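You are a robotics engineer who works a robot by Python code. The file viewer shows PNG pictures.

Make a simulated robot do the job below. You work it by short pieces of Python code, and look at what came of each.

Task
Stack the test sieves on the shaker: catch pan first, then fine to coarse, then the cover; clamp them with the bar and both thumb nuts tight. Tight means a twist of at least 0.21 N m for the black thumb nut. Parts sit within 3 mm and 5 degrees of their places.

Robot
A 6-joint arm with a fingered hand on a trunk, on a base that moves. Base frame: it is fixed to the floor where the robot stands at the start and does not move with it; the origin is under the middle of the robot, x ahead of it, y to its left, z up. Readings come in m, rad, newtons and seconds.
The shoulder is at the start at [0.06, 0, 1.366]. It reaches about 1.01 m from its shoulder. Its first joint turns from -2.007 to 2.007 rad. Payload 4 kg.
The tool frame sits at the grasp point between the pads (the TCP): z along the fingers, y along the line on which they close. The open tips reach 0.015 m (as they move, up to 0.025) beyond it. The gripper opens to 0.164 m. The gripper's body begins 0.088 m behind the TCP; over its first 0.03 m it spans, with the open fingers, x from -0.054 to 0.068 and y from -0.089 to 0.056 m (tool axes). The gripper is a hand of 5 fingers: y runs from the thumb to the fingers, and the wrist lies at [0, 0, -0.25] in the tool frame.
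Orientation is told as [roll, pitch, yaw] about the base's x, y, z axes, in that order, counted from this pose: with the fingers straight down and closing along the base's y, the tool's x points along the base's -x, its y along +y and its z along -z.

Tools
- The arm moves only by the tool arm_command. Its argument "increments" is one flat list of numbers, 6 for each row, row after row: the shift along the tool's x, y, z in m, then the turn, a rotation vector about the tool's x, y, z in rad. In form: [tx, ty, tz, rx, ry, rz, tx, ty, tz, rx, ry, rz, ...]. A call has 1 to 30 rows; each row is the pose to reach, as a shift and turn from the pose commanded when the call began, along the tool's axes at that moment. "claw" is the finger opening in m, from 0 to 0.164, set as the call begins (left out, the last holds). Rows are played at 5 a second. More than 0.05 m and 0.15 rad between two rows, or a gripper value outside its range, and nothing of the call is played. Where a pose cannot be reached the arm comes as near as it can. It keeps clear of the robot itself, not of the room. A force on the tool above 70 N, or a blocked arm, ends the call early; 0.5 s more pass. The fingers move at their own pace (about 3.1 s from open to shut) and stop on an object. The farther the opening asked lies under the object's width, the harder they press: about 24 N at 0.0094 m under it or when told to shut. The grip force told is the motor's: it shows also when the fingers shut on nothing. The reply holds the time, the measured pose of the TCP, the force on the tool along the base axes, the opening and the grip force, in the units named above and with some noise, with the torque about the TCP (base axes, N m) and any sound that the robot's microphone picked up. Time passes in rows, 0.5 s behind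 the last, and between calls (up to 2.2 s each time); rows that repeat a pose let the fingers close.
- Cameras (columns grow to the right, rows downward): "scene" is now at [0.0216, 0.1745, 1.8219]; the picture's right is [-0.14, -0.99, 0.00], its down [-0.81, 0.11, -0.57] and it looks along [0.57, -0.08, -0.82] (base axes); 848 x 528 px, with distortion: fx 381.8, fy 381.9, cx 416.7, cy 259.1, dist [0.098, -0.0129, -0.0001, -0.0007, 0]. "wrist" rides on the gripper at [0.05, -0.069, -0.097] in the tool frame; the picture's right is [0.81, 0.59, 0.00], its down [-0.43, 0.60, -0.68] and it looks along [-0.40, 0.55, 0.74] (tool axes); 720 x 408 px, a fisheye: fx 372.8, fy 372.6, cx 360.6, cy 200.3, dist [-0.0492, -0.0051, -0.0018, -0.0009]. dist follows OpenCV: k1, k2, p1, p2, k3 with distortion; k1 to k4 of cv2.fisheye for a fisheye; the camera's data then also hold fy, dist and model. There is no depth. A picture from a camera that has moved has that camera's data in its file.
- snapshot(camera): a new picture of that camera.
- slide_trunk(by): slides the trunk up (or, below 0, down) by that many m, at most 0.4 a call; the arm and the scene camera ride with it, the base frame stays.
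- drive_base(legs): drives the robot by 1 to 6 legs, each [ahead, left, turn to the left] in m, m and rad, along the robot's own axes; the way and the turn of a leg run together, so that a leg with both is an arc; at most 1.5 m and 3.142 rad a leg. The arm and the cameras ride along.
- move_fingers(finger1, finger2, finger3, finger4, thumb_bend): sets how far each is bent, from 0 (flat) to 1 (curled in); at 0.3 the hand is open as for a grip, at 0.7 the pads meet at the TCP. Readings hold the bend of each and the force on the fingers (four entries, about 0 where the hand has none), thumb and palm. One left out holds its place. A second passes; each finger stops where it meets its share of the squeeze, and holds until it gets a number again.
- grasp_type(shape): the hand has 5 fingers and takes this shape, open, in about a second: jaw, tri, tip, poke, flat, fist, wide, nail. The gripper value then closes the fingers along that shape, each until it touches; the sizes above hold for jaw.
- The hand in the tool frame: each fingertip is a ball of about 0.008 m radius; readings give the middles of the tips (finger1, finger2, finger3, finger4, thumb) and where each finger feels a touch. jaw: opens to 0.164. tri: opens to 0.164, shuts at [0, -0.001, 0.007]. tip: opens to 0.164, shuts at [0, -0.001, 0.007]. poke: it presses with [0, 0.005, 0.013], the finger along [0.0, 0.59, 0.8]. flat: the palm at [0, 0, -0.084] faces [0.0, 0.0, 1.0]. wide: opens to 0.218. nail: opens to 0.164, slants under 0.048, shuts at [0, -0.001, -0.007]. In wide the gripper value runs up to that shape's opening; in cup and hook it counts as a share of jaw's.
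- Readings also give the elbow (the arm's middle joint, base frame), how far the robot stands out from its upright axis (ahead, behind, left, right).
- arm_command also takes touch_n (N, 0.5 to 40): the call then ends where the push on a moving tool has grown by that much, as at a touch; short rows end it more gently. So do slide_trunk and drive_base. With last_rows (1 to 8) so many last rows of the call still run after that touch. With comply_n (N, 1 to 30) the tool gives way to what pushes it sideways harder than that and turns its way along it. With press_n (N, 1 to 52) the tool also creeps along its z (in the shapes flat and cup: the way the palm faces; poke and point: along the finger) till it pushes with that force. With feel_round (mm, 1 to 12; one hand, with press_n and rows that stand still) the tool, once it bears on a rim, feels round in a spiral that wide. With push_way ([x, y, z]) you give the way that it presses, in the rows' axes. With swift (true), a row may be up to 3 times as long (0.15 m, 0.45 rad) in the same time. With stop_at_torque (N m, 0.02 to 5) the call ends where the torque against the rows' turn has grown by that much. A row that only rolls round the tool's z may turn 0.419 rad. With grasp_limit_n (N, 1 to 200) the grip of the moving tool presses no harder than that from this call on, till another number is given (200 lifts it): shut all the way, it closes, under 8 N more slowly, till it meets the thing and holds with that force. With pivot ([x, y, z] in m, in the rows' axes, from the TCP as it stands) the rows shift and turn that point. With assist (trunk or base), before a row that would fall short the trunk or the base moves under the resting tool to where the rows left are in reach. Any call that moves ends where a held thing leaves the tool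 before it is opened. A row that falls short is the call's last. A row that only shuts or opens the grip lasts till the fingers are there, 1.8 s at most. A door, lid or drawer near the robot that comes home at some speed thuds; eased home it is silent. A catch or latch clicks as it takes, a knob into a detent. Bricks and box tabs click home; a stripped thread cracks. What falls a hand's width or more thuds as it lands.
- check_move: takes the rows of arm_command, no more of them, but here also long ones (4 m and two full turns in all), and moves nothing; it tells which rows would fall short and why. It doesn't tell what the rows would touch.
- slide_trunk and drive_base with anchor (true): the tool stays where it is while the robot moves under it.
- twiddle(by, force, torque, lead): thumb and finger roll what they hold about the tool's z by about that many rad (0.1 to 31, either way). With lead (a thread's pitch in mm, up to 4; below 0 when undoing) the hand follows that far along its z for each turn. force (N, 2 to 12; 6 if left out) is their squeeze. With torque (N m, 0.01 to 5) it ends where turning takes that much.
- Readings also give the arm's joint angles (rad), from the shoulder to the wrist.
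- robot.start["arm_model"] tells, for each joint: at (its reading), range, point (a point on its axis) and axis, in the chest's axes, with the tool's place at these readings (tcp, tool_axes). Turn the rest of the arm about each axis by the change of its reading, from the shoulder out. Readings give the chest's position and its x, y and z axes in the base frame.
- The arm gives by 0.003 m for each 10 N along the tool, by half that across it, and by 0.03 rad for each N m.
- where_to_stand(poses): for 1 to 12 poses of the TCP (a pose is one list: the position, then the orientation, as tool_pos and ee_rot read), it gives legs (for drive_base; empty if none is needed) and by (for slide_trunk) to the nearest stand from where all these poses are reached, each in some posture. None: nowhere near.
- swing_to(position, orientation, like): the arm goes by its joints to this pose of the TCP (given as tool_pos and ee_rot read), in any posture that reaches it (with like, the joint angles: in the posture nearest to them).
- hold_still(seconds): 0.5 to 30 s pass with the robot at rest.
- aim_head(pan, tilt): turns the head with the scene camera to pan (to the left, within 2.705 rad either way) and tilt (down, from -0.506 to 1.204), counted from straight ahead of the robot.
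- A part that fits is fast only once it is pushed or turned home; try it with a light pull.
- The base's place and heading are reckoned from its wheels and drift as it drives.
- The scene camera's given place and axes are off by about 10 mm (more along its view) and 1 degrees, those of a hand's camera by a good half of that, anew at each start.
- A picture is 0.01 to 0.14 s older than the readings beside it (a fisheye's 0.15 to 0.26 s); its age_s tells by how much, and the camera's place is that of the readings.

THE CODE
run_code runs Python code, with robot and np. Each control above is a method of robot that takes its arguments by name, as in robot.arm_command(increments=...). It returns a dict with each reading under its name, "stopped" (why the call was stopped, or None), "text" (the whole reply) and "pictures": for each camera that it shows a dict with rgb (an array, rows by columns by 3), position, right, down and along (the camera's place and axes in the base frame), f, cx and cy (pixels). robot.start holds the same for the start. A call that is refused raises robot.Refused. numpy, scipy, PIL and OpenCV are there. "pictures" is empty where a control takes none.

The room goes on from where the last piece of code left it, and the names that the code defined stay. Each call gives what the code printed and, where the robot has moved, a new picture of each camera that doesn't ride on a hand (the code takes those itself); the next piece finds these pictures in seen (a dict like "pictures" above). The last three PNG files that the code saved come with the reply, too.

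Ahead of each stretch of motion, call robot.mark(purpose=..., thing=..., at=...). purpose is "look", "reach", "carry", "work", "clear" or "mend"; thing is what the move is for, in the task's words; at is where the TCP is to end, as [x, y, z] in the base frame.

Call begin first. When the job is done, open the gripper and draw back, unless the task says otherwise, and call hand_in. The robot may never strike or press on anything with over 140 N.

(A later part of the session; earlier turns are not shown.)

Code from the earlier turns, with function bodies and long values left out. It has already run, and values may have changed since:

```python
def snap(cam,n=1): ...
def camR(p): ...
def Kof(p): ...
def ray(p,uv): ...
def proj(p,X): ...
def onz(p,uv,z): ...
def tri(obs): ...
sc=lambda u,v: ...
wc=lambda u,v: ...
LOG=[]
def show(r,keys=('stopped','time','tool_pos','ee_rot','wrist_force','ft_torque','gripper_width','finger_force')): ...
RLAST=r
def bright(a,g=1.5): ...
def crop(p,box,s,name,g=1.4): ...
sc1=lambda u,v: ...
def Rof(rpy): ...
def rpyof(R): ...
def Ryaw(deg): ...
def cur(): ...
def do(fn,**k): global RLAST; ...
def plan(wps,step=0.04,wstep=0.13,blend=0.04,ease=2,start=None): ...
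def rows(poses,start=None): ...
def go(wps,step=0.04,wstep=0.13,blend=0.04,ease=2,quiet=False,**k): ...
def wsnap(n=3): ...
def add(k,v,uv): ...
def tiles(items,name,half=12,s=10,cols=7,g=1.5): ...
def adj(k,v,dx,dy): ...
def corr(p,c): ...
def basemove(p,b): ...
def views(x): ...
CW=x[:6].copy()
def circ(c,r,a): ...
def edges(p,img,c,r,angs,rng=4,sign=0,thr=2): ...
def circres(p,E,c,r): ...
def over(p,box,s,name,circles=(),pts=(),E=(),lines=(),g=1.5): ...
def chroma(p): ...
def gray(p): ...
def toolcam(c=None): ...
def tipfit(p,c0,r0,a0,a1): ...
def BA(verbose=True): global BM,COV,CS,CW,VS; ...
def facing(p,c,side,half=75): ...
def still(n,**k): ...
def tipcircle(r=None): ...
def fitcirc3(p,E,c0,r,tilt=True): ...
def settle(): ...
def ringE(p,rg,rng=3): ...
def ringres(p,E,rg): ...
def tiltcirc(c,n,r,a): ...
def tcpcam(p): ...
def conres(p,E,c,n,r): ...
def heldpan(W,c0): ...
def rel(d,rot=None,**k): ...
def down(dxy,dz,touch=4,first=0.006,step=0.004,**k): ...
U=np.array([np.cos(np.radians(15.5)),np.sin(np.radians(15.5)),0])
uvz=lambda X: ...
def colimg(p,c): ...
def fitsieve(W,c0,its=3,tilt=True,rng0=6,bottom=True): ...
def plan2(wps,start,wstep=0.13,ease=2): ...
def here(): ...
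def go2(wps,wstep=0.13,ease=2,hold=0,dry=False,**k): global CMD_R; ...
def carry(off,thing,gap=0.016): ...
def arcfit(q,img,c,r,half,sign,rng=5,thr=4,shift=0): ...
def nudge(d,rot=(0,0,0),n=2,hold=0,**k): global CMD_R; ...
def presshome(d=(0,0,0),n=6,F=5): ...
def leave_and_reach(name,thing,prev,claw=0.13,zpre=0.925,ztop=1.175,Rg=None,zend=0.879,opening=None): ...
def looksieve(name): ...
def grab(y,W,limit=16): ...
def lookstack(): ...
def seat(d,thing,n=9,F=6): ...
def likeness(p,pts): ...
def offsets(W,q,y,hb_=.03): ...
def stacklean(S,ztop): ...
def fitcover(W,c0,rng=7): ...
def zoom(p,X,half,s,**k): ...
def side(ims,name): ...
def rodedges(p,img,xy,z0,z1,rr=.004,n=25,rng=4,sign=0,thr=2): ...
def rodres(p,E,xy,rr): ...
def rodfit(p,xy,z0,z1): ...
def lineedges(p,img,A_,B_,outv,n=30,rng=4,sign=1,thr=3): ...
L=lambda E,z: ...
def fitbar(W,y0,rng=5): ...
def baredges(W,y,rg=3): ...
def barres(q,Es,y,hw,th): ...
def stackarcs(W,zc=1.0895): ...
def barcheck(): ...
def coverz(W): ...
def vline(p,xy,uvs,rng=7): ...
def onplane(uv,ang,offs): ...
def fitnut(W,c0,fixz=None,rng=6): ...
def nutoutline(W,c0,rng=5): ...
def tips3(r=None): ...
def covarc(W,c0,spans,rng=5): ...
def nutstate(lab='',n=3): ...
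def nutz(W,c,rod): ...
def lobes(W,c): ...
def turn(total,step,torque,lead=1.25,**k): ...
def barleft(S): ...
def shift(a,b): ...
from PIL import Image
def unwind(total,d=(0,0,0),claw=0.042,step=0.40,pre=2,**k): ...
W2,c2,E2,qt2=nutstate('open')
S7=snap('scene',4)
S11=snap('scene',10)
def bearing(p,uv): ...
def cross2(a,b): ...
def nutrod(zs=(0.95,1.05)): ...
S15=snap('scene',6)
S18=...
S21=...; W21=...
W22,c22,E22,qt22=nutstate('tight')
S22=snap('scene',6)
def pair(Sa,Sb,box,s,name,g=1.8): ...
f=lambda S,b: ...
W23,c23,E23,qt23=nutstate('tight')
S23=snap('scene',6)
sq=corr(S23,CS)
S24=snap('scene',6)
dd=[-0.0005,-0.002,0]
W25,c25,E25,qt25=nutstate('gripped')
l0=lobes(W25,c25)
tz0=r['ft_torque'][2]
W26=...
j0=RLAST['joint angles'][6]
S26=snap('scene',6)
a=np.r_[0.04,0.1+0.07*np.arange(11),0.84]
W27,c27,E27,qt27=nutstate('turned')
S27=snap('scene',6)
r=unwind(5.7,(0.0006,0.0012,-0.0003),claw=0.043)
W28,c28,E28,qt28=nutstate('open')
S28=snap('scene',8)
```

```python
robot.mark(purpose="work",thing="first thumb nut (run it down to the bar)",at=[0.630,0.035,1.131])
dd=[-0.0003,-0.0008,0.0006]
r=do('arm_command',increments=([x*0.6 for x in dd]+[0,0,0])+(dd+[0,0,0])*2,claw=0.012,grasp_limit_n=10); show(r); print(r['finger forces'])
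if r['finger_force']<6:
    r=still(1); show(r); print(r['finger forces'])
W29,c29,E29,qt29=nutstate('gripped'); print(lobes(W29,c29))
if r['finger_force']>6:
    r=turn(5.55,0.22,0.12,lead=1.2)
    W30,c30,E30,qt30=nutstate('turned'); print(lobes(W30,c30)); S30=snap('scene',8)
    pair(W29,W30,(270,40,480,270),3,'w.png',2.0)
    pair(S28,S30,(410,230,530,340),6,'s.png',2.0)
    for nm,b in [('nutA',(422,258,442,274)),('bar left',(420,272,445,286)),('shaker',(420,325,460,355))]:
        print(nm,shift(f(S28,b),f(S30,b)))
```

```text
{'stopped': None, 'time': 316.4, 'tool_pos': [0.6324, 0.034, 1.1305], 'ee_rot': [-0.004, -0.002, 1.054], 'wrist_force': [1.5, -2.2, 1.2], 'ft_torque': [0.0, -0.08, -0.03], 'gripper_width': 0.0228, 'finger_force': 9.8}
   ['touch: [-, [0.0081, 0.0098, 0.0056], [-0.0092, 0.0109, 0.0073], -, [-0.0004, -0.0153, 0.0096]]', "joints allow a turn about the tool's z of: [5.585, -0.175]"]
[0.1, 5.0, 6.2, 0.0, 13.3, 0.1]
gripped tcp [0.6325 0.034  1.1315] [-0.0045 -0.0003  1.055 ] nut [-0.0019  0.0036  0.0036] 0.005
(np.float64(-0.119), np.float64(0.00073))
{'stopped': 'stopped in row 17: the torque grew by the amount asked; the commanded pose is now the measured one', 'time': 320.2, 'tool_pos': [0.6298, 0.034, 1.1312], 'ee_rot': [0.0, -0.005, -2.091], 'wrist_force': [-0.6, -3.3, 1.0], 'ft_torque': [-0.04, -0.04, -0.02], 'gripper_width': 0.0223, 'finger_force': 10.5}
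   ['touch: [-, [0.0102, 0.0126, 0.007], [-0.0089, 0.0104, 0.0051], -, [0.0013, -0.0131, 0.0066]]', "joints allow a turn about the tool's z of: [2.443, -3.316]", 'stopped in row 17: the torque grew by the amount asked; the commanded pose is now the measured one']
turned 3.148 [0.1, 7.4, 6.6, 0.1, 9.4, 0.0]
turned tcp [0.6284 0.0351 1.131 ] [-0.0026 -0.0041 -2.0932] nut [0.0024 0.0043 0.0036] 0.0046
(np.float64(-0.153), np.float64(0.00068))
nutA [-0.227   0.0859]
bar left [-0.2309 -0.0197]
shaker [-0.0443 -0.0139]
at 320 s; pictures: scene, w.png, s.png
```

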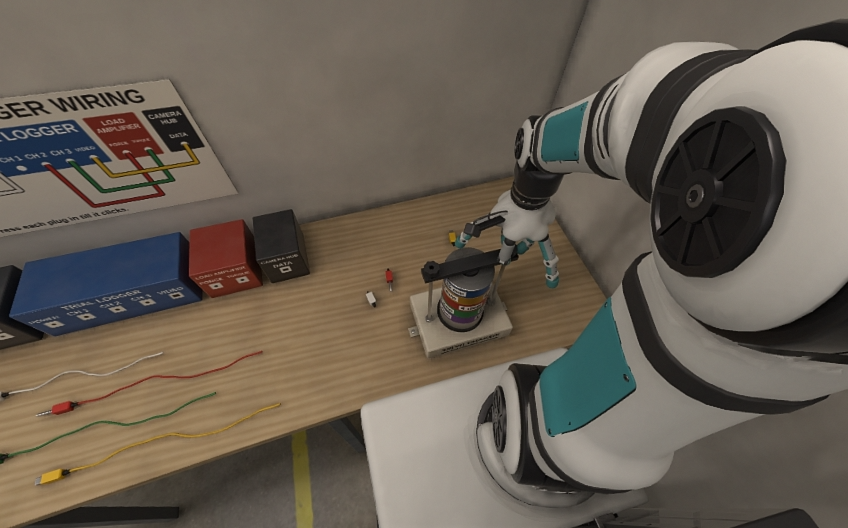

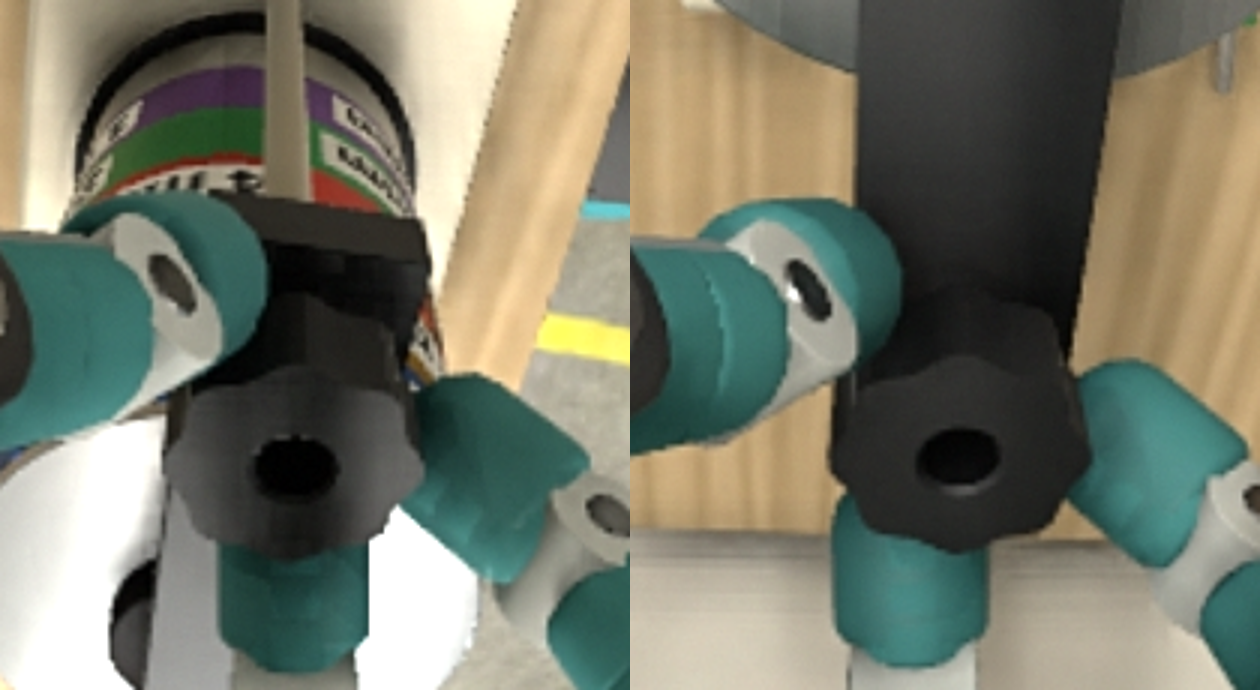

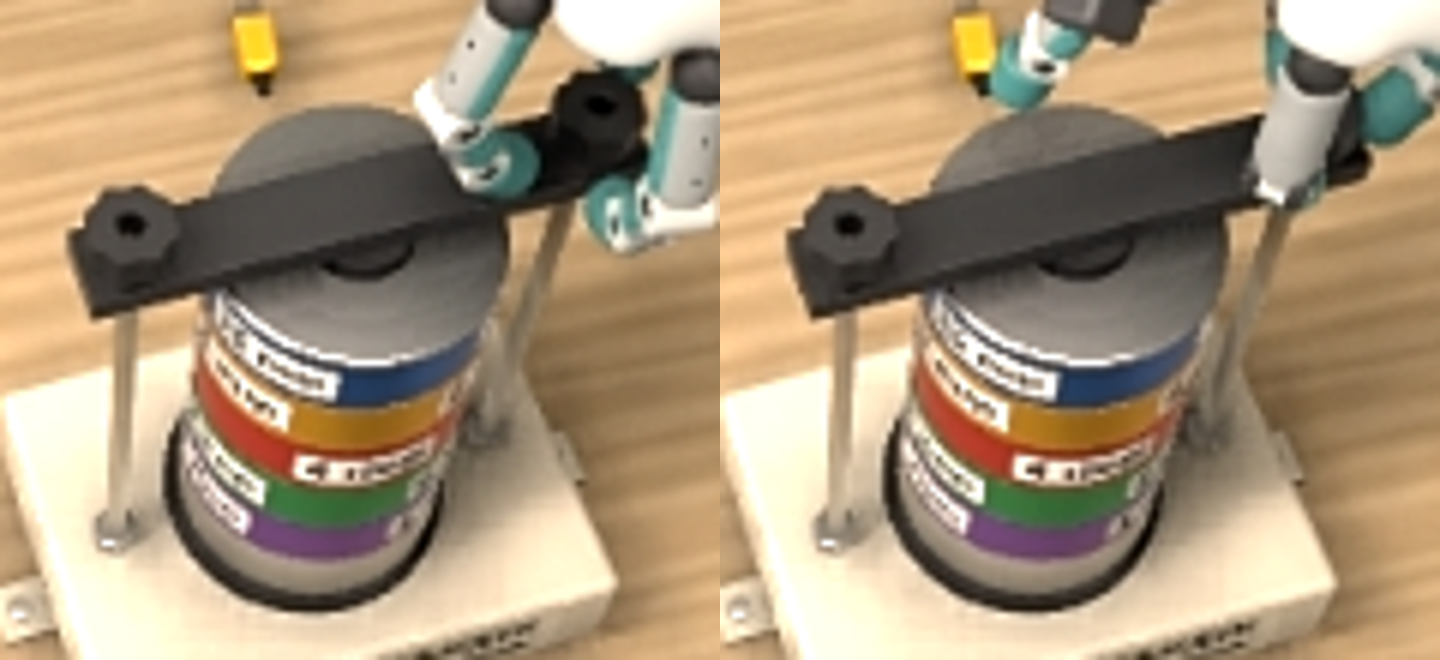

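```python
r=settle(); show(r); print(r['finger forces'],r['fingertips'],tips3())
W31,c31,E31,qt31=nutstate('settled',5); print(lobes(W31,c31)); S31=snap('scene',10)
crop(W31,(230,0,510,280),4,'w.png',2.2)
pair(S28,S31,(410,230,530,300),6,'s.png',2.0)
```

```text
{'stopped': None, 'time': 320.7, 'tool_pos': [0.6296, 0.0336, 1.1311], 'ee_rot': [0.0, -0.005, -2.097], 'wrist_force': [-2.9, -5.3, 0.8], 'ft_torque': [-0.02, -0.05, -0.06], 'gripper_width': 0.0227, 'finger_force': 9.7}
   ['mean force: [-1.65, -4.23, 1.11]', 'touch: [-, [0.0106, 0.0134, 0.0065], [-0.008, 0.0094, 0.0059], -, [0.0008, -0.0141, 0.0064]]']
[0.1, 8.4, 6.8, 0.0, 9.5, 0.0] [[0.0891, -0.0289, 0.0055], [0.0134, 0.0168, 0.0074], [-0.0127, 0.0135, 0.0049], [-0.089, -0.0291, 0.0044], [0.0, -0.0183, 0.0073]] [0.0021 0.001  0.0194]
settled tcp [0.6292 0.0341 1.1307] [-0.0015 -0.0044 -2.0958] nut [0.0009 0.0047 0.0036] 0.0047
(np.float64(-0.103), np.float64(0.00066))
at 321 s; pictures: scene, w.png, s.png
```

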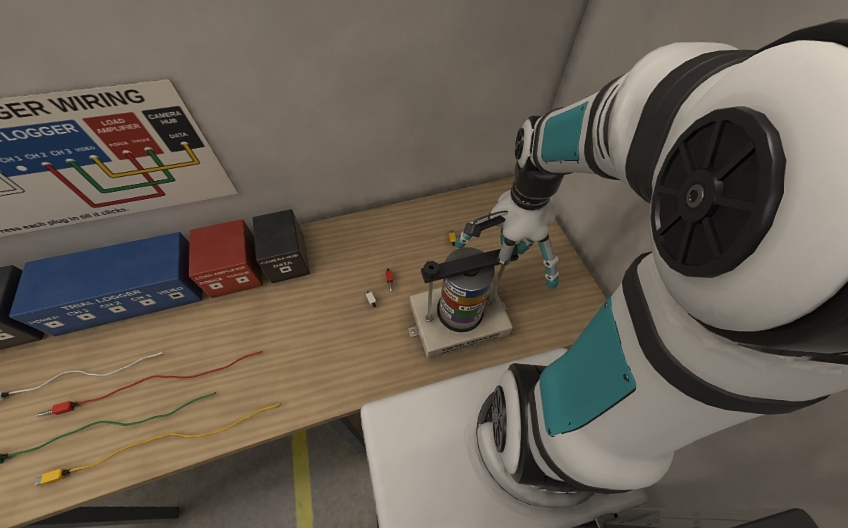

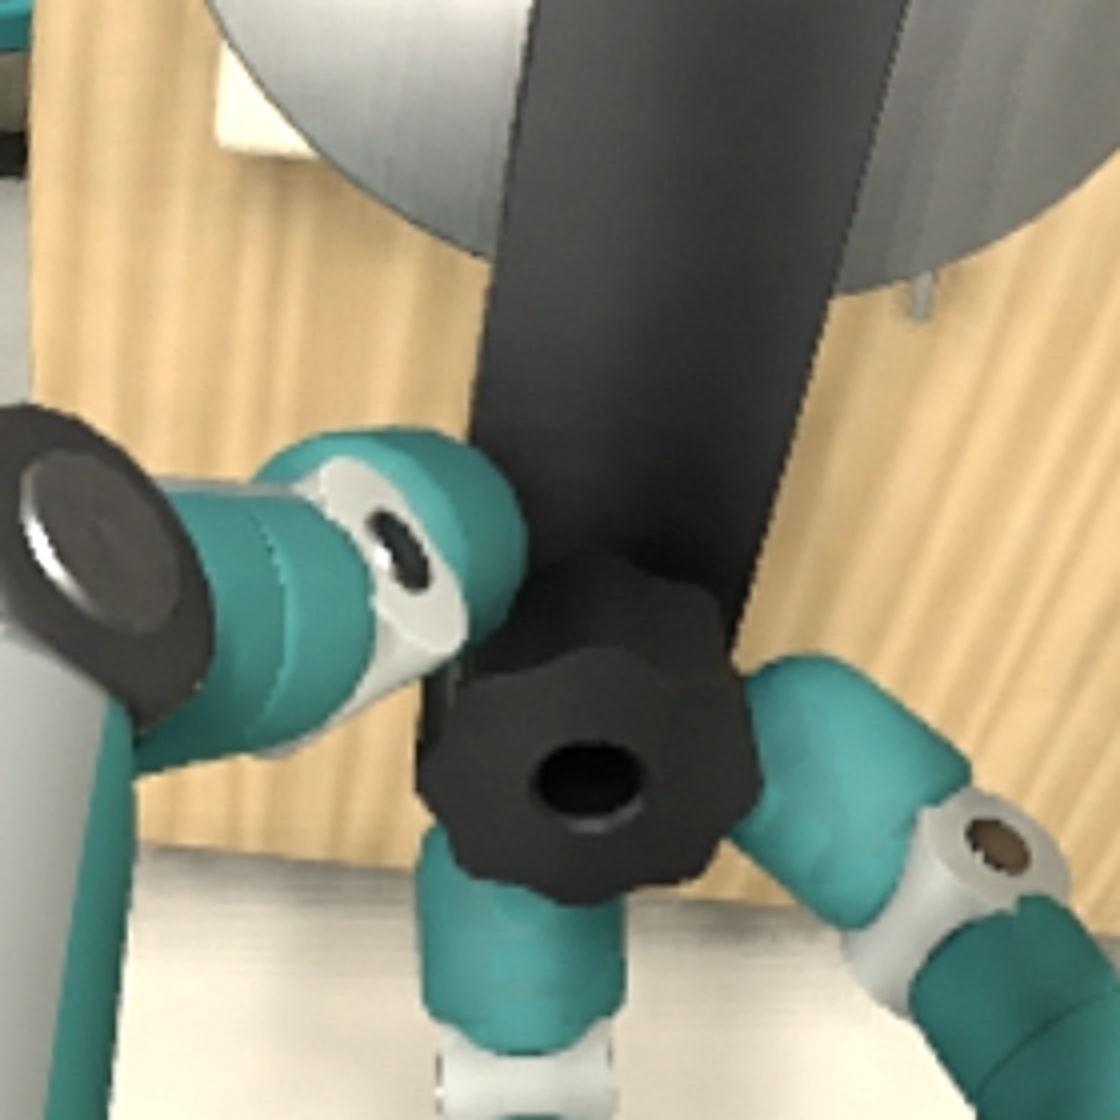

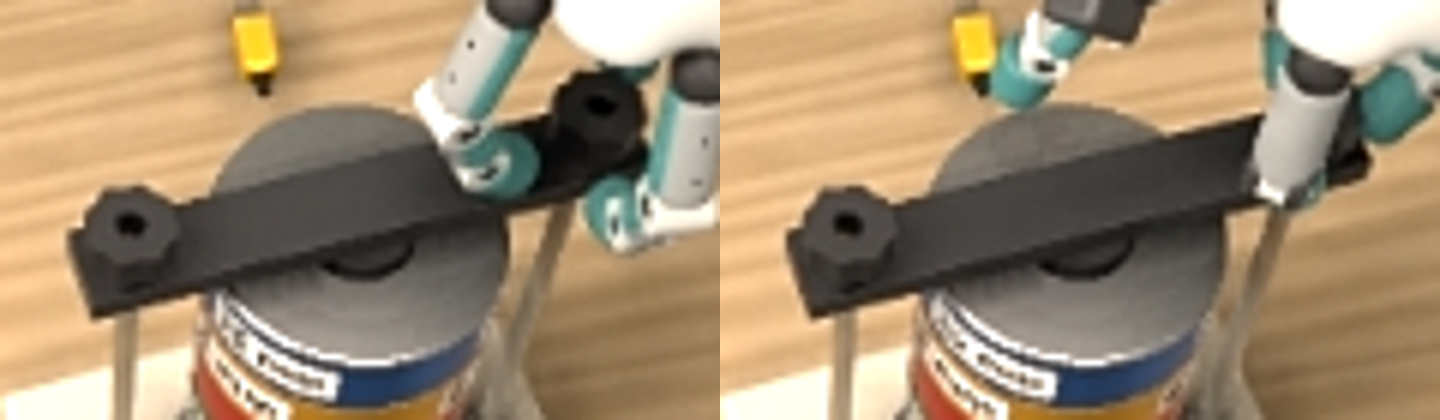

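```python
ends={'R':(np.array([0.6305,0.0345]),105.7),'L':(np.array([0.590,0.1855]),285.7)}
for l in LOG:
    r_=l[2]
    if r_.get('time',0)<220 or r_['tool_pos'][2]>1.14 or r_['tool_pos'][2]<1.1: continue
    p=np.array(r_['tool_pos']); Rr=Rof(r_['ee_rot']); T=np.array(r_['fingertips'])[[1,2,4]]; Xw=T@Rr.T
    e='R' if p[1]<0.1 else 'L'; b=np.radians(ends[e][1]); al=Xw[:,:2]@[np.cos(b),np.sin(b)]; la=Xw[:,:2]@[-np.sin(b),np.cos(b)]
    print(r_['time'],e,'z',p[2],'yaw',r_['ee_rot'][2],'Tz',r_['ft_torque'][2],'Fz',r_['wrist_force'][2],'|',' ; '.join('%s al%5.1f la%5.1f zb%.4f'%(n,a_*1e3,l_*1e3,p[2]+x[2]-.008) for n,a_,l_,x in zip('23T',al,la,Xw)), [r_['finger forces'][i] for i in(1,2,4)])
```

```text
220.4 R z 1.1351 yaw -1.342 Tz 0.01 Fz -0.5 | 2 al 15.8 la-22.2 zb1.1213 ; 3 al-16.2 la-20.8 zb1.1217 ; T al  2.1 la 26.6 zb1.1201 [0.0, 0.1, 0.1]
221.3 R z 1.1333 yaw -1.342 Tz -0.02 Fz -0.5 | 2 al 11.9 la-17.5 zb1.1195 ; 3 al-13.0 la-15.6 zb1.1199 ; T al  0.9 la 21.2 zb1.1188 [1.3, 1.8, 3.5]
224.6 R z 1.1324 yaw 1.883 Tz 0.04 Fz 1.8 | 2 al-12.7 la 15.9 zb1.1178 ; 3 al 11.7 la 16.5 zb1.1186 ; T al  0.8 la-21.3 zb1.1183 [3.8, 4.6, 5.5]
225.1 R z 1.1323 yaw 1.889 Tz 0.03 Fz 1.3 | 2 al-12.8 la 15.8 zb1.1177 ; 3 al 11.6 la 16.6 zb1.1185 ; T al  0.9 la-21.3 zb1.1182 [3.6, 4.5, 5.6]
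226.1 R z 1.134 yaw 1.889 Tz 0.03 Fz -1.6 | 2 al-13.5 la 16.5 zb1.1196 ; 3 al 11.0 la 16.8 zb1.1186 ; T al  0.9 la-21.3 zb1.1199 [3.3, 3.9, 4.6]
231.0 R z 1.1343 yaw 1.209 Tz -0.01 Fz 0.0 | 2 al  0.5 la 28.6 zb1.1188 ; 3 al 27.3 la  8.5 zb1.1189 ; T al-16.4 la-22.1 zb1.1203 [0.0, 0.0, 0.0]
232.7 R z 1.1344 yaw 1.203 Tz -0.03 Fz -0.2 | 2 al -0.1 la 20.7 zb1.1187 ; 3 al 18.8 la  6.6 zb1.1195 ; T al-11.1 la-15.6 zb1.1194 [7.0, 5.8, 10.3]
236.3 R z 1.1327 yaw -2.542 Tz 0.16 Fz 2.1 | 2 al-10.3 la-17.5 zb1.1180 ; 3 al-19.7 la  4.5 zb1.1170 ; T al 16.8 la  6.1 zb1.1187 [7.4, 6.7, 9.7]
238.1 R z 1.1327 yaw -2.633 Tz 0.29 Fz 0.1 | 2 al-11.5 la-17.0 zb1.1186 ; 3 al-18.9 la  4.4 zb1.1189 ; T al 17.3 la  4.6 zb1.1187 [14.7, 12.0, 21.0]
260.0 L z 1.1377 yaw 1.458 Tz 0.04 Fz -0.1 | 2 al  5.0 la-19.7 zb1.1226 ; 3 al-17.4 la-11.6 zb1.1228 ; T al  8.2 la 19.8 zb1.1229 [4.2, 3.9, 5.9]
261.4 L z 1.1348 yaw 1.456 Tz -0.01 Fz 1.4 | 2 al  5.0 la-19.7 zb1.1197 ; 3 al-17.5 la-11.5 zb1.1199 ; T al  8.1 la 19.3 zb1.1195 [5.4, 4.9, 8.5]
266.5 L z 1.1341 yaw 2.295 Tz 0.03 Fz 1.5 | 2 al 18.4 la -9.1 zb1.1185 ; 3 al -3.1 la-20.7 zb1.1193 ; T al -8.9 la 18.9 zb1.1187 [4.1, 5.8, 7.3]
271.5 L z 1.134 yaw 1.61 Tz 0.0 Fz 0.5 | 2 al 11.9 la-26.5 zb1.1185 ; 3 al-21.6 la-18.2 zb1.1182 ; T al  6.5 la 27.4 zb1.1186 [0.0, 0.1, 0.0]
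273.2 L z 1.1328 yaw 1.608 Tz 0.01 Fz 0.1 | 2 al  7.7 la-19.5 zb1.1181 ; 3 al-16.2 la-13.2 zb1.1182 ; T al  4.5 la 19.4 zb1.1189 [5.0, 5.1, 9.6]
277.8 L z 1.1321 yaw 2.293 Tz -0.01 Fz -1.0 | 2 al 17.9 la -9.6 zb1.1188 ; 3 al -3.7 la-19.5 zb1.1169 ; T al -8.8 la 17.8 zb1.1181 [5.1, 5.5, 9.2]
282.6 L z 1.1342 yaw 1.411 Tz -0.03 Fz 0.4 | 2 al  5.4 la-28.4 zb1.1188 ; 3 al-24.9 la-14.2 zb1.1188 ; T al 12.2 la 26.3 zb1.1194 [0.1, 0.0, 0.1]
284.3 L z 1.1338 yaw 1.405 Tz -0.05 Fz -0.8 | 2 al  3.8 la-19.7 zb1.1188 ; 3 al-17.7 la -9.1 zb1.1182 ; T al  9.1 la 18.2 zb1.1197 [5.8, 8.0, 9.1]
288.6 L z 1.1316 yaw -2.863 Tz 0.16 Fz -0.3 | 2 al 14.2 la 12.2 zb1.1169 ; 3 al 17.3 la -9.1 zb1.1174 ; T al-18.8 la -0.6 zb1.1175 [5.4, 10.0, 9.2]
291.3 L z 1.1311 yaw -3.007 Tz 0.25 Fz -0.5 | 2 al 15.5 la  8.9 zb1.1173 ; 3 al 14.5 la-13.3 zb1.1160 ; T al-18.7 la  2.1 zb1.1168 [11.1, 15.0, 17.7]
293.6 L z 1.1321 yaw -3.122 Tz 0.38 Fz -0.1 | 2 al 16.5 la  7.1 zb1.1183 ; 3 al 12.7 la-14.4 zb1.1172 ; T al-18.3 la  4.2 zb1.1178 [11.2, 15.8, 18.8]
298.0 R z 1.1319 yaw -3.083 Tz -0.01 Fz 0.2 | 2 al-28.4 la-13.6 zb1.1171 ; 3 al-21.2 la 23.3 zb1.1174 ; T al 29.6 la -6.7 zb1.1174 [0.1, 0.0, 0.0]
300.0 R z 1.1306 yaw -3.083 Tz -0.02 Fz -2.1 | 2 al-19.6 la -7.4 zb1.1173 ; 3 al-12.9 la 13.5 zb1.1175 ; T al 18.9 la -3.8 zb1.1170 [6.4, 4.9, 10.5]
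305.2 R z 1.1321 yaw 2.481 Tz 0.02 Fz -0.8 | 2 al-19.1 la  5.9 zb1.1185 ; 3 al -0.8 la 18.8 zb1.1169 ; T al 11.7 la-15.3 zb1.1186 [9.6, 8.6, 16.6]
308.0 R z 1.132 yaw 1.645 Tz 0.02 Fz -2.8 | 2 al -8.5 la 18.1 zb1.1183 ; 3 al 13.4 la 13.2 zb1.1167 ; T al -3.5 la-19.0 zb1.1186 [10.2, 9.3, 16.2]
314.5 R z 1.1322 yaw 1.056 Tz 0.01 Fz -0.7 | 2 al  4.2 la 28.5 zb1.1181 ; 3 al 28.2 la  4.6 zb1.1185 ; T al-20.9 la-20.9 zb1.1174 [0.0, 0.0, 0.0]
316.4 R z 1.1305 yaw 1.054 Tz -0.03 Fz 1.2 | 2 al  3.2 la 18.9 zb1.1162 ; 3 al 20.3 la  3.5 zb1.1154 ; T al-13.5 la-14.1 zb1.1151 [5.0, 6.2, 13.3]
320.2 R z 1.1312 yaw -2.091 Tz -0.02 Fz 1.0 | 2 al -4.0 la-21.7 zb1.1166 ; 3 al-19.6 la  0.8 zb1.1166 ; T al 13.0 la 12.9 zb1.1159 [7.4, 6.6, 9.4]
320.7 R z 1.1311 yaw -2.097 Tz -0.06 Fz 0.8 | 2 al -2.7 la-21.3 zb1.1156 ; 3 al-18.5 la -0.3 zb1.1183 ; T al 13.1 la 12.8 zb1.1158 [8.4, 6.8, 9.5]
at 321 s; pictures: none, as the robot has not moved
```

```python
robot.mark(purpose="mend",thing="first thumb nut (grip higher, clear of the bar)",at=[0.630,0.034,1.135])
t,R=here(); dt=R.T@np.array([0.0003,-0.0002,0.004])
n=8; v=np.ones(n+1); v[0]=.5; v[-1]=.5; s_=np.cumsum(v)/v.sum()
inc=[0.]*6+[*map(float,dt*0.6),0,0,0]+[float(x) for si in s_ for x in(*dt,0,0,-3.1*si)]
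r=do('arm_command',increments=inc+inc[-6:],claw=0.042); show(r)
W32,c32,E32,qt32=nutstate('open',5); print(lobes(W32,c32)); S32=snap('scene',10)
pair(W28,W32,(270,40,480,270),3,'w.png',2.2)
pair(S28,S32,(410,230,530,340),6,'s.png',2.0)
```

```text
{'stopped': None, 'time': 324.6, 'tool_pos': [0.6297, 0.0345, 1.1332], 'ee_rot': [0.002, 0.002, 1.005], 'wrist_force': [-0.4, -0.7, -0.2], 'ft_torque': [0.0, -0.03, 0.0], 'gripper_width': 0.0429, 'finger_force': 0.0}
   ["joints allow a turn about the tool's z of: [5.585, -0.349]"]
open tcp [0.6308 0.0343 1.1341] [0.0008 0.0008 1.0068] nut [-0.0005 -0.0004  0.0036] 0.0047
(np.float64(-0.28), np.float64(0.00064))
at 325 s; pictures: scene, w.png, s.png
```

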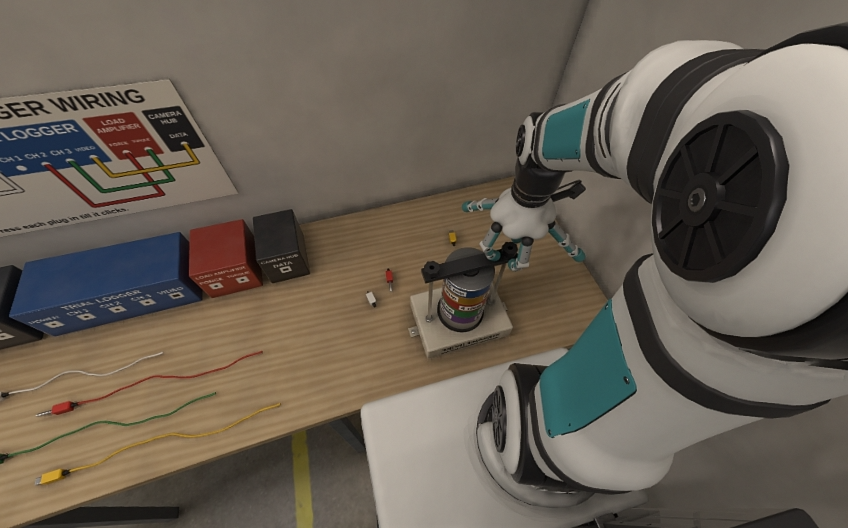

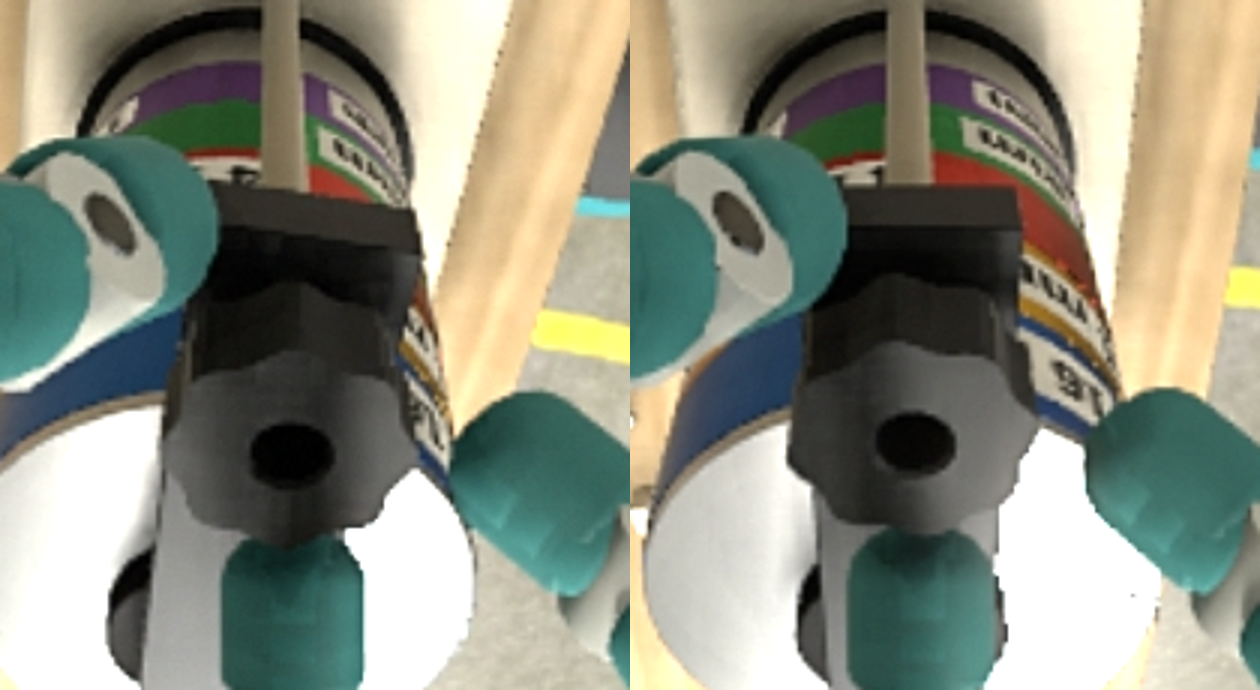

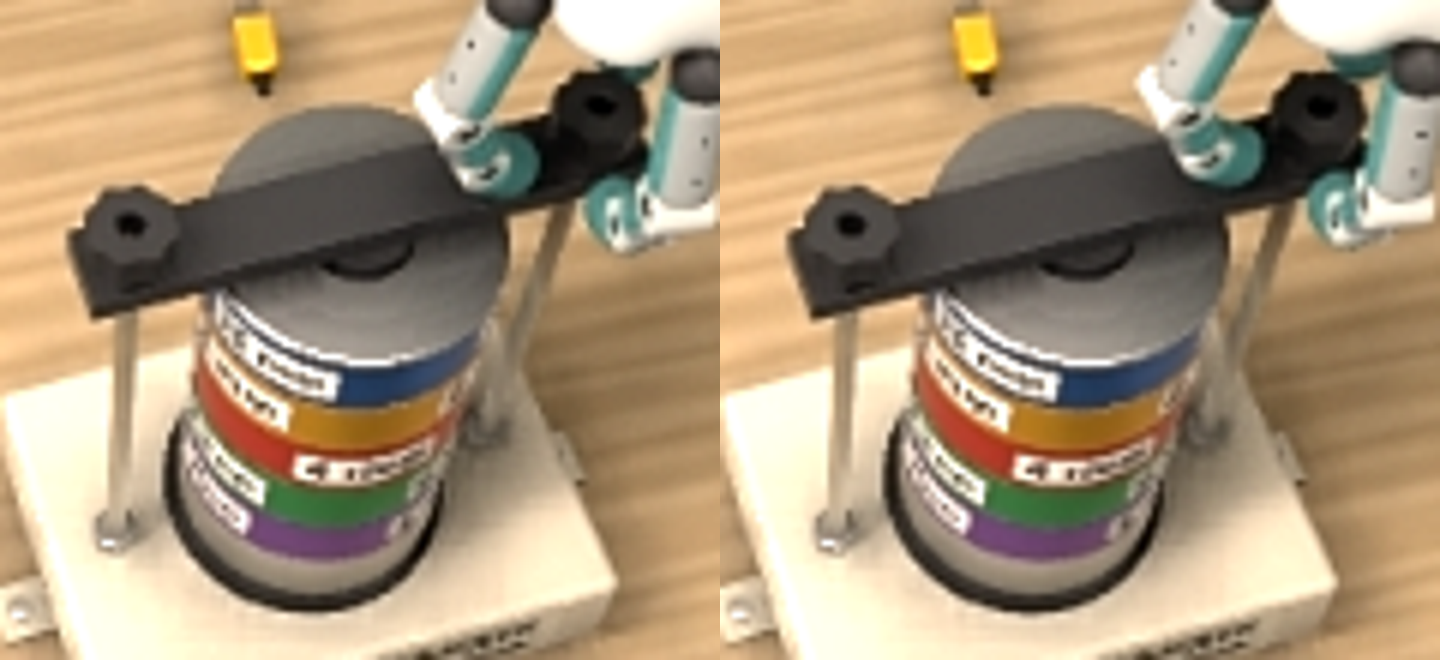

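```python
robot.mark(purpose="work",thing="first thumb nut (run it down to the bar)",at=[0.631,0.034,1.134])
dd=[-0.0003,-0.0010,-0.0015]
r=do('arm_command',increments=([x*0.6 for x in dd]+[0,0,0])+(dd+[0,0,0])*3,claw=0.012,grasp_limit_n=10); show(r); print(r['finger forces'])
if r['finger_force']<6:
    r=still(1); show(r); print(r['finger forces'])
W33,c33,E33,qt33=nutstate('gripped'); print(lobes(W33,c33),r['fingertips'])
if r['finger_force']>6:
    r=turn(5.45,0.22,0.12,lead=1.0)
    W34,c34,E34,qt34=nutstate('turned'); print(lobes(W34,c34),r['fingertips']); S34=snap('scene',8)
    pair(W33,W34,(270,40,480,270),3,'w.png',2.0)
    pair(S32,S34,(410,230,530,340),6,'s.png',2.0)
    for nm,b in [('nutA',(422,258,442,274)),('bar left',(420,272,445,286)),('shaker',(420,325,460,355))]:
        print(nm,shift(f(S32,b),f(S34,b)))
```

```text
{'stopped': None, 'time': 326.4, 'tool_pos': [0.6308, 0.035, 1.1349], 'ee_rot': [0.003, 0.003, 0.999], 'wrist_force': [-2.1, 0.0, 0.4], 'ft_torque': [0.0, -0.02, -0.03], 'gripper_width': 0.0246, 'finger_force': 10.4}
   ['mean force: [-1.05, 0.45, 0.4]', 'touch: [-, [0.0076, 0.0108, 0.0071], [-0.0087, 0.0132, 0.007], -, [-0.0006, -0.0138, 0.006]]', "joints allow a turn about the tool's z of: [5.585, -0.349]"]
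[0.0, 6.3, 6.2, 0.0, 7.7, 0.0]
gripped tcp [0.632  0.0334 1.1352] [0.0026 0.0033 1.0017] nut [0.0001 0.0001 0.0036] 0.0047
(np.float64(-0.225), np.float64(0.00061)) [[0.0998, -0.0322, 0.0001], [0.0111, 0.0149, 0.0073], [-0.0121, 0.0175, 0.007], [-0.096, -0.0314, 0.0026], [0.0001, -0.0197, 0.0068]]
{'stopped': None, 'time': 332.0, 'tool_pos': [0.6314, 0.0336, 1.1352], 'ee_rot': [0.003, 0.0, 1.84], 'wrist_force': [-0.3, 1.0, 0.0], 'ft_torque': [0.02, 0.02, 0.05], 'gripper_width': 0.0246, 'finger_force': 9.7}
   ['touch: [-, [0.0069, 0.0111, 0.0065], [-0.0073, 0.0129, 0.0071], -, [-0.0011, -0.0152, 0.0054]]', "joints allow a turn about the tool's z of: [0.175, -5.76]"]
turned 5.446 [0.0, 5.5, 6.3, 0.0, 6.7, 0.0]
turned tcp [0.6324 0.033  1.1359] [0.0003 0.0019 1.839 ] nut [-0.0005 -0.0002  0.0036] 0.0048
(np.float64(-0.273), np.float64(0.0008)) [[0.0998, -0.0322, 0.0001], [0.0113, 0.0152, 0.0069], [-0.0113, 0.0164, 0.0069], [-0.0899, -0.0283, 0.0051], [0.0001, -0.0197, 0.0068]]
nutA [0.0579 0.3214]
bar left [0.3171 0.8007]
shaker [ 0.0471 -0.0162]
at 332 s; pictures: scene, w.png, s.png
```

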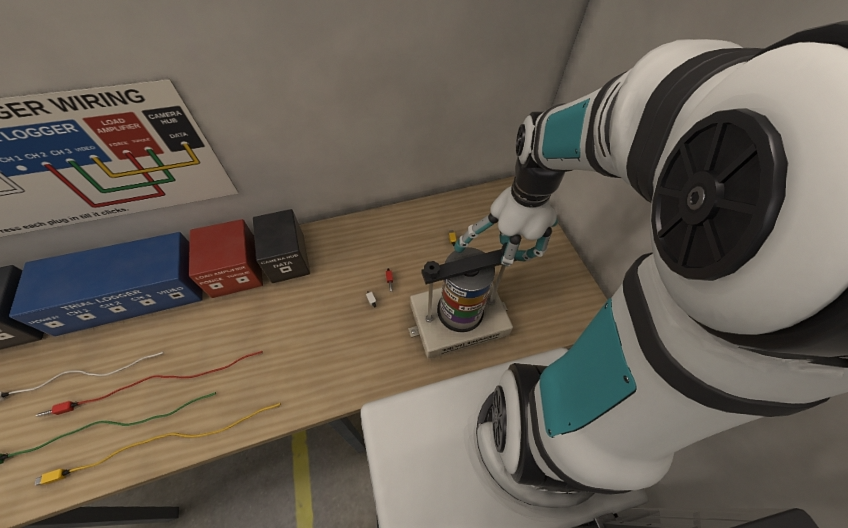

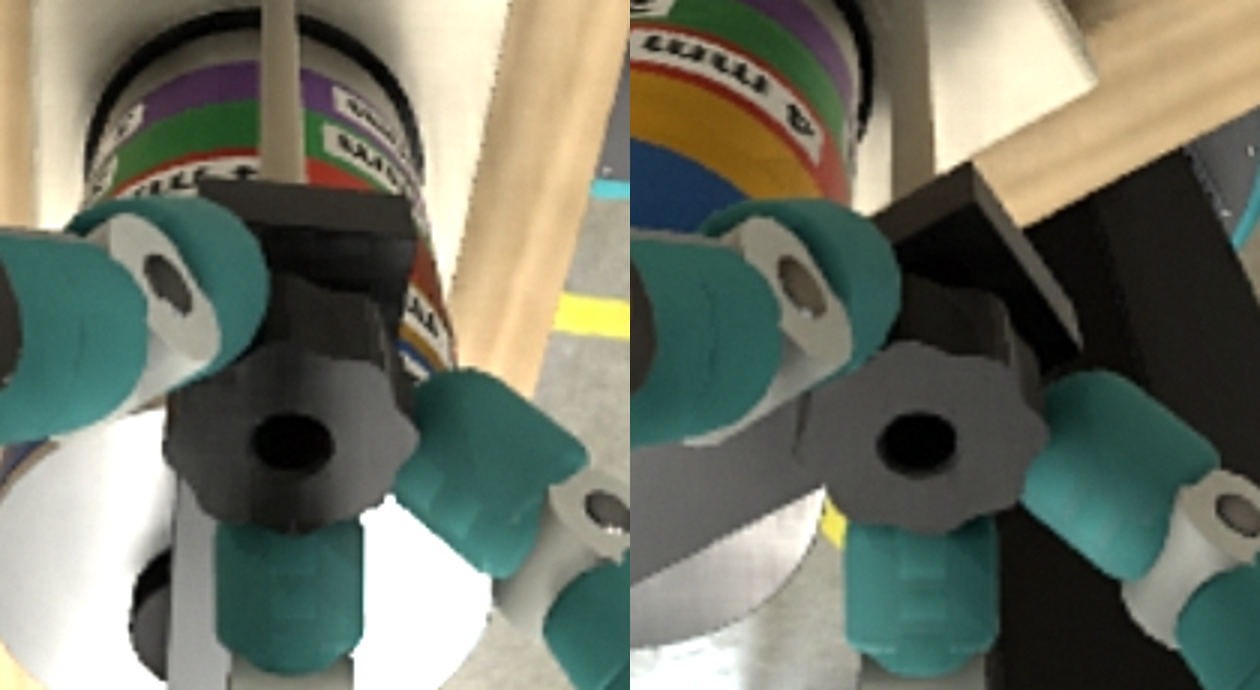

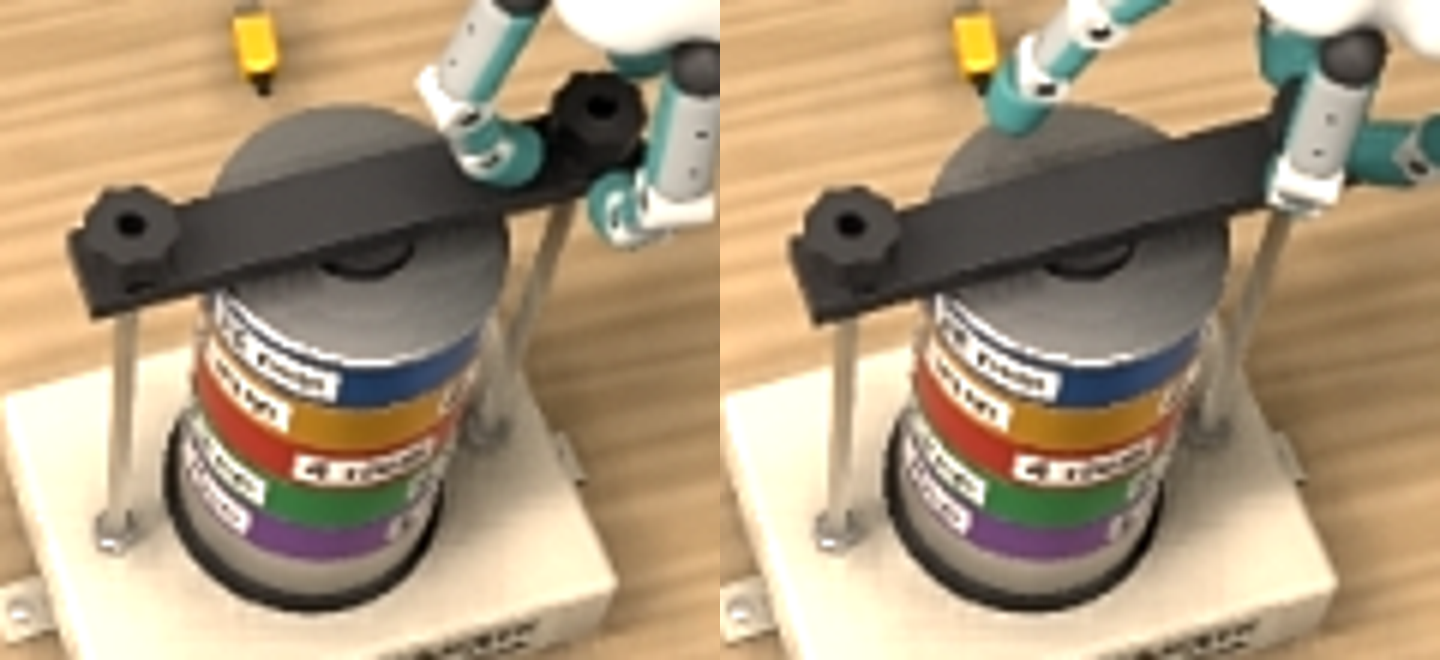

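```python
known=('time','tool_pos','ee_rot','wrist_force','ft_torque','gripper_width','finger_force','shape','bend','finger forces','fingertips','joint angles','elbow','trunk travel left (down, up)','robot x, y, heading','stands out','chest position','chest axes','head pan, tilt','touch','mean force',"joints allow a turn about the tool's z of")
for l in LOG:
    ex=[x for x in l[2]['text'].split('\n') if x.split(':')[0] not in known]
    if ex: print(l[2].get('time'),ex)
print(set(k for l in LOG for k in l[2]))
def holec(S,u0):
    G=gray(S).astype(np.float32); x0,y0=int(round(u0[0])),int(round(u0[1]))
    P=G[y0-3:y0+4,x0-4:x0+5]; w=np.clip(np.percentile(P,55)-3-P,0,None); yy,xx=np.mgrid[y0-3:y0+4,x0-4:x0+5]; return np.array([(w*xx).sum()/w.sum(),(w*yy).sum()/w.sum()])
for nm,S_ in [('S7',S7),('S11',S11),('S15',S15),('S18',S18),('S21',S21),('S22',S22),('S23',S23),('S24',S24),('S26',S26),('S28',S28),('S32',S32),('S34',S34)]:
    ref=shift(f(S7,(425,330,470,358)),f(S_,(425,330,470,358)))
    cov=shift(f(S7,(455,282,492,296)),f(S_,(455,282,492,296)))-ref
    print(nm,'ref',ref,'B',holec(S_,(510,247))-ref,'A',holec(S_,(431.3,267))-ref,'cover',cov)
print('px per mm z',proj(sq,np.array([.632,.034,1.132]))-proj(sq,np.array([.632,.034,1.133])),'per mm u',proj(sq,np.array([.632,.034,1.133])+0.001*np.r_[U[:2],0])-proj(sq,np.array([.632,.034,1.133])))
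```

```text
22.9 ["stopped in row 6: the force on the tool changed by as much as was asked; the commanded pose now lies on the row's line, as far along as the tool got"]
120.6 ["stopped in row 5: the force on the tool changed by as much as was asked; the commanded pose now lies on the row's line, as far along as the tool got"]
220.4 ['fingers rolled: 6.301', 'strokes: 6']
236.3 ['stopped in row 16: the torque grew by the amount asked; the commanded pose is now the measured one']
238.1 ['stopped in row 6: the torque grew by the amount asked; the commanded pose is now the measured one']
288.6 ['stopped in row 19: the torque grew by the amount asked; the commanded pose is now the measured one']
291.3 ['stopped in row 7: the torque grew by the amount asked; the commanded pose is now the measured one']
293.6 ['stopped in row 6: the torque grew by the amount asked; the commanded pose is now the measured one']
320.2 ['stopped in row 17: the torque grew by the amount asked; the commanded pose is now the measured one']
{'finger forces', 'finger_force', 'mean force', 'chest position', 'ft_torque', 'time', "joints allow a turn about the tool's z of", 'head pan, tilt', 'stopped in row 7', 'stands out', 'wrist_force', 'strokes', 'stopped in row 19', 'ee_rot', 'bend', 'shape', 'text', 'fingers rolled', 'joint angles', 'trunk travel left (down, up)', 'elbow', 'stopped', 'stopped in row 6', 'stopped in row 16', 'robot x, y, heading', 'stopped in row 17', 'gripper_width', 'tool_pos', 'fingertips', 'chest axes', 'stopped in row 5', 'touch'}
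S7 ref [ 0. -0.] B [509.8413 247.4715] A [431.3034 268.0717] cover [-0.  0.]
S11 ref [-0.0037 -0.4152] B [510.0974 247.4402] A [430.5398 265.6434] cover [-0.3662  0.3919]
S15 ref [ 0.048  -0.4568] B [509.9235 247.4737] A [428.8133 266.8103] cover [-0.3932  0.3941]
S18 ref [-0.0569 -0.3842] B [510.0992 247.4777] A [428.9372 267.3684] cover [-0.3376  0.5278]
S21 ref [-0.1381 -0.3003] B [510.0673 247.4994] A [431.1889 266.267 ] cover [-0.0526  0.3511]
S22 ref [-0.223  -0.1717] B [510.2535 247.5441] A [433.0747 266.4193] cover [ 0.528  -0.0623]
S23 ref [-0.2046 -0.2814] B [510.0954 247.4728] A [432.2627 267.1308] cover [0.0882 0.1354]
S24 ref [-0.1041 -0.4218] B [508.1886 247.1067] A [431.3619 267.3646] cover [-0.2732  0.3952]
S26 ref [-0.1271 -0.2642] B [510.1732 247.751 ] A [431.6673 267.4149] cover [0.6173 0.0645]
S28 ref [-0.1211 -0.4267] B [509.6523 247.5559] A [431.4383 267.3758] cover [-0.2387  0.3648]
S32 ref [-0.195  -0.3697] B [509.8661 247.6887] A [431.5073 267.3793] cover [-0.042   0.3577]
S34 ref [-0.104  -0.4071] B [508.8863 246.7604] A [431.3998 267.4663] cover [-0.2709  0.3858]
px per mm z [-0.1065  0.292 ] per mm u [-0.2142 -0.4137]
at 332 s; pictures: none, as the robot has not moved
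```

```python
XA=np.array([0.5905,0.1855,1.118]); XB=np.array([0.632,0.0345,1.118])
tiles=[]
for nm,W_,X in [('W21',W21,XB),('W22',W22,XB),('W23',W23,XB),('W27',W27,XA),('W28',W28,XA),('W32',W32,XA),('W33',W33,XA),('W34',W34,XA)]:
    q_=corr(W_,CW); u=proj(q_,X); print(nm,u)
    x0=int(np.clip(u[0],60,660))-60; y0=int(np.clip(u[1],60,348))-60
    tiles.append(Image.fromarray(bright(W_['rgb'],2.0)).crop((x0,y0,x0+120,y0+120)).resize((360,360),Image.BICUBIC))
im=Image.new('RGB',(1440,720))
for i,t_ in enumerate(tiles): im.paste(t_,(360*(i%4),360*(i//4)))
im.save('w.png')
crop(W34,(0,0,720,408),2,'w2.png',1.8)
crop(W32,(0,0,720,408),2,'w3.png',1.8)
```

```text
W21 [500.5586 321.9565]
W22 [528.4478 310.2031]
W23 [551.6687 295.8195]
W27 [201.98   314.2631]
W28 [326.8847 346.5126]
W32 [339.0489 345.5879]
W33 [341.4141 345.1106]
W34 [162.578  287.7879]
at 332 s; pictures: w.png, w2.png, w3.png
```

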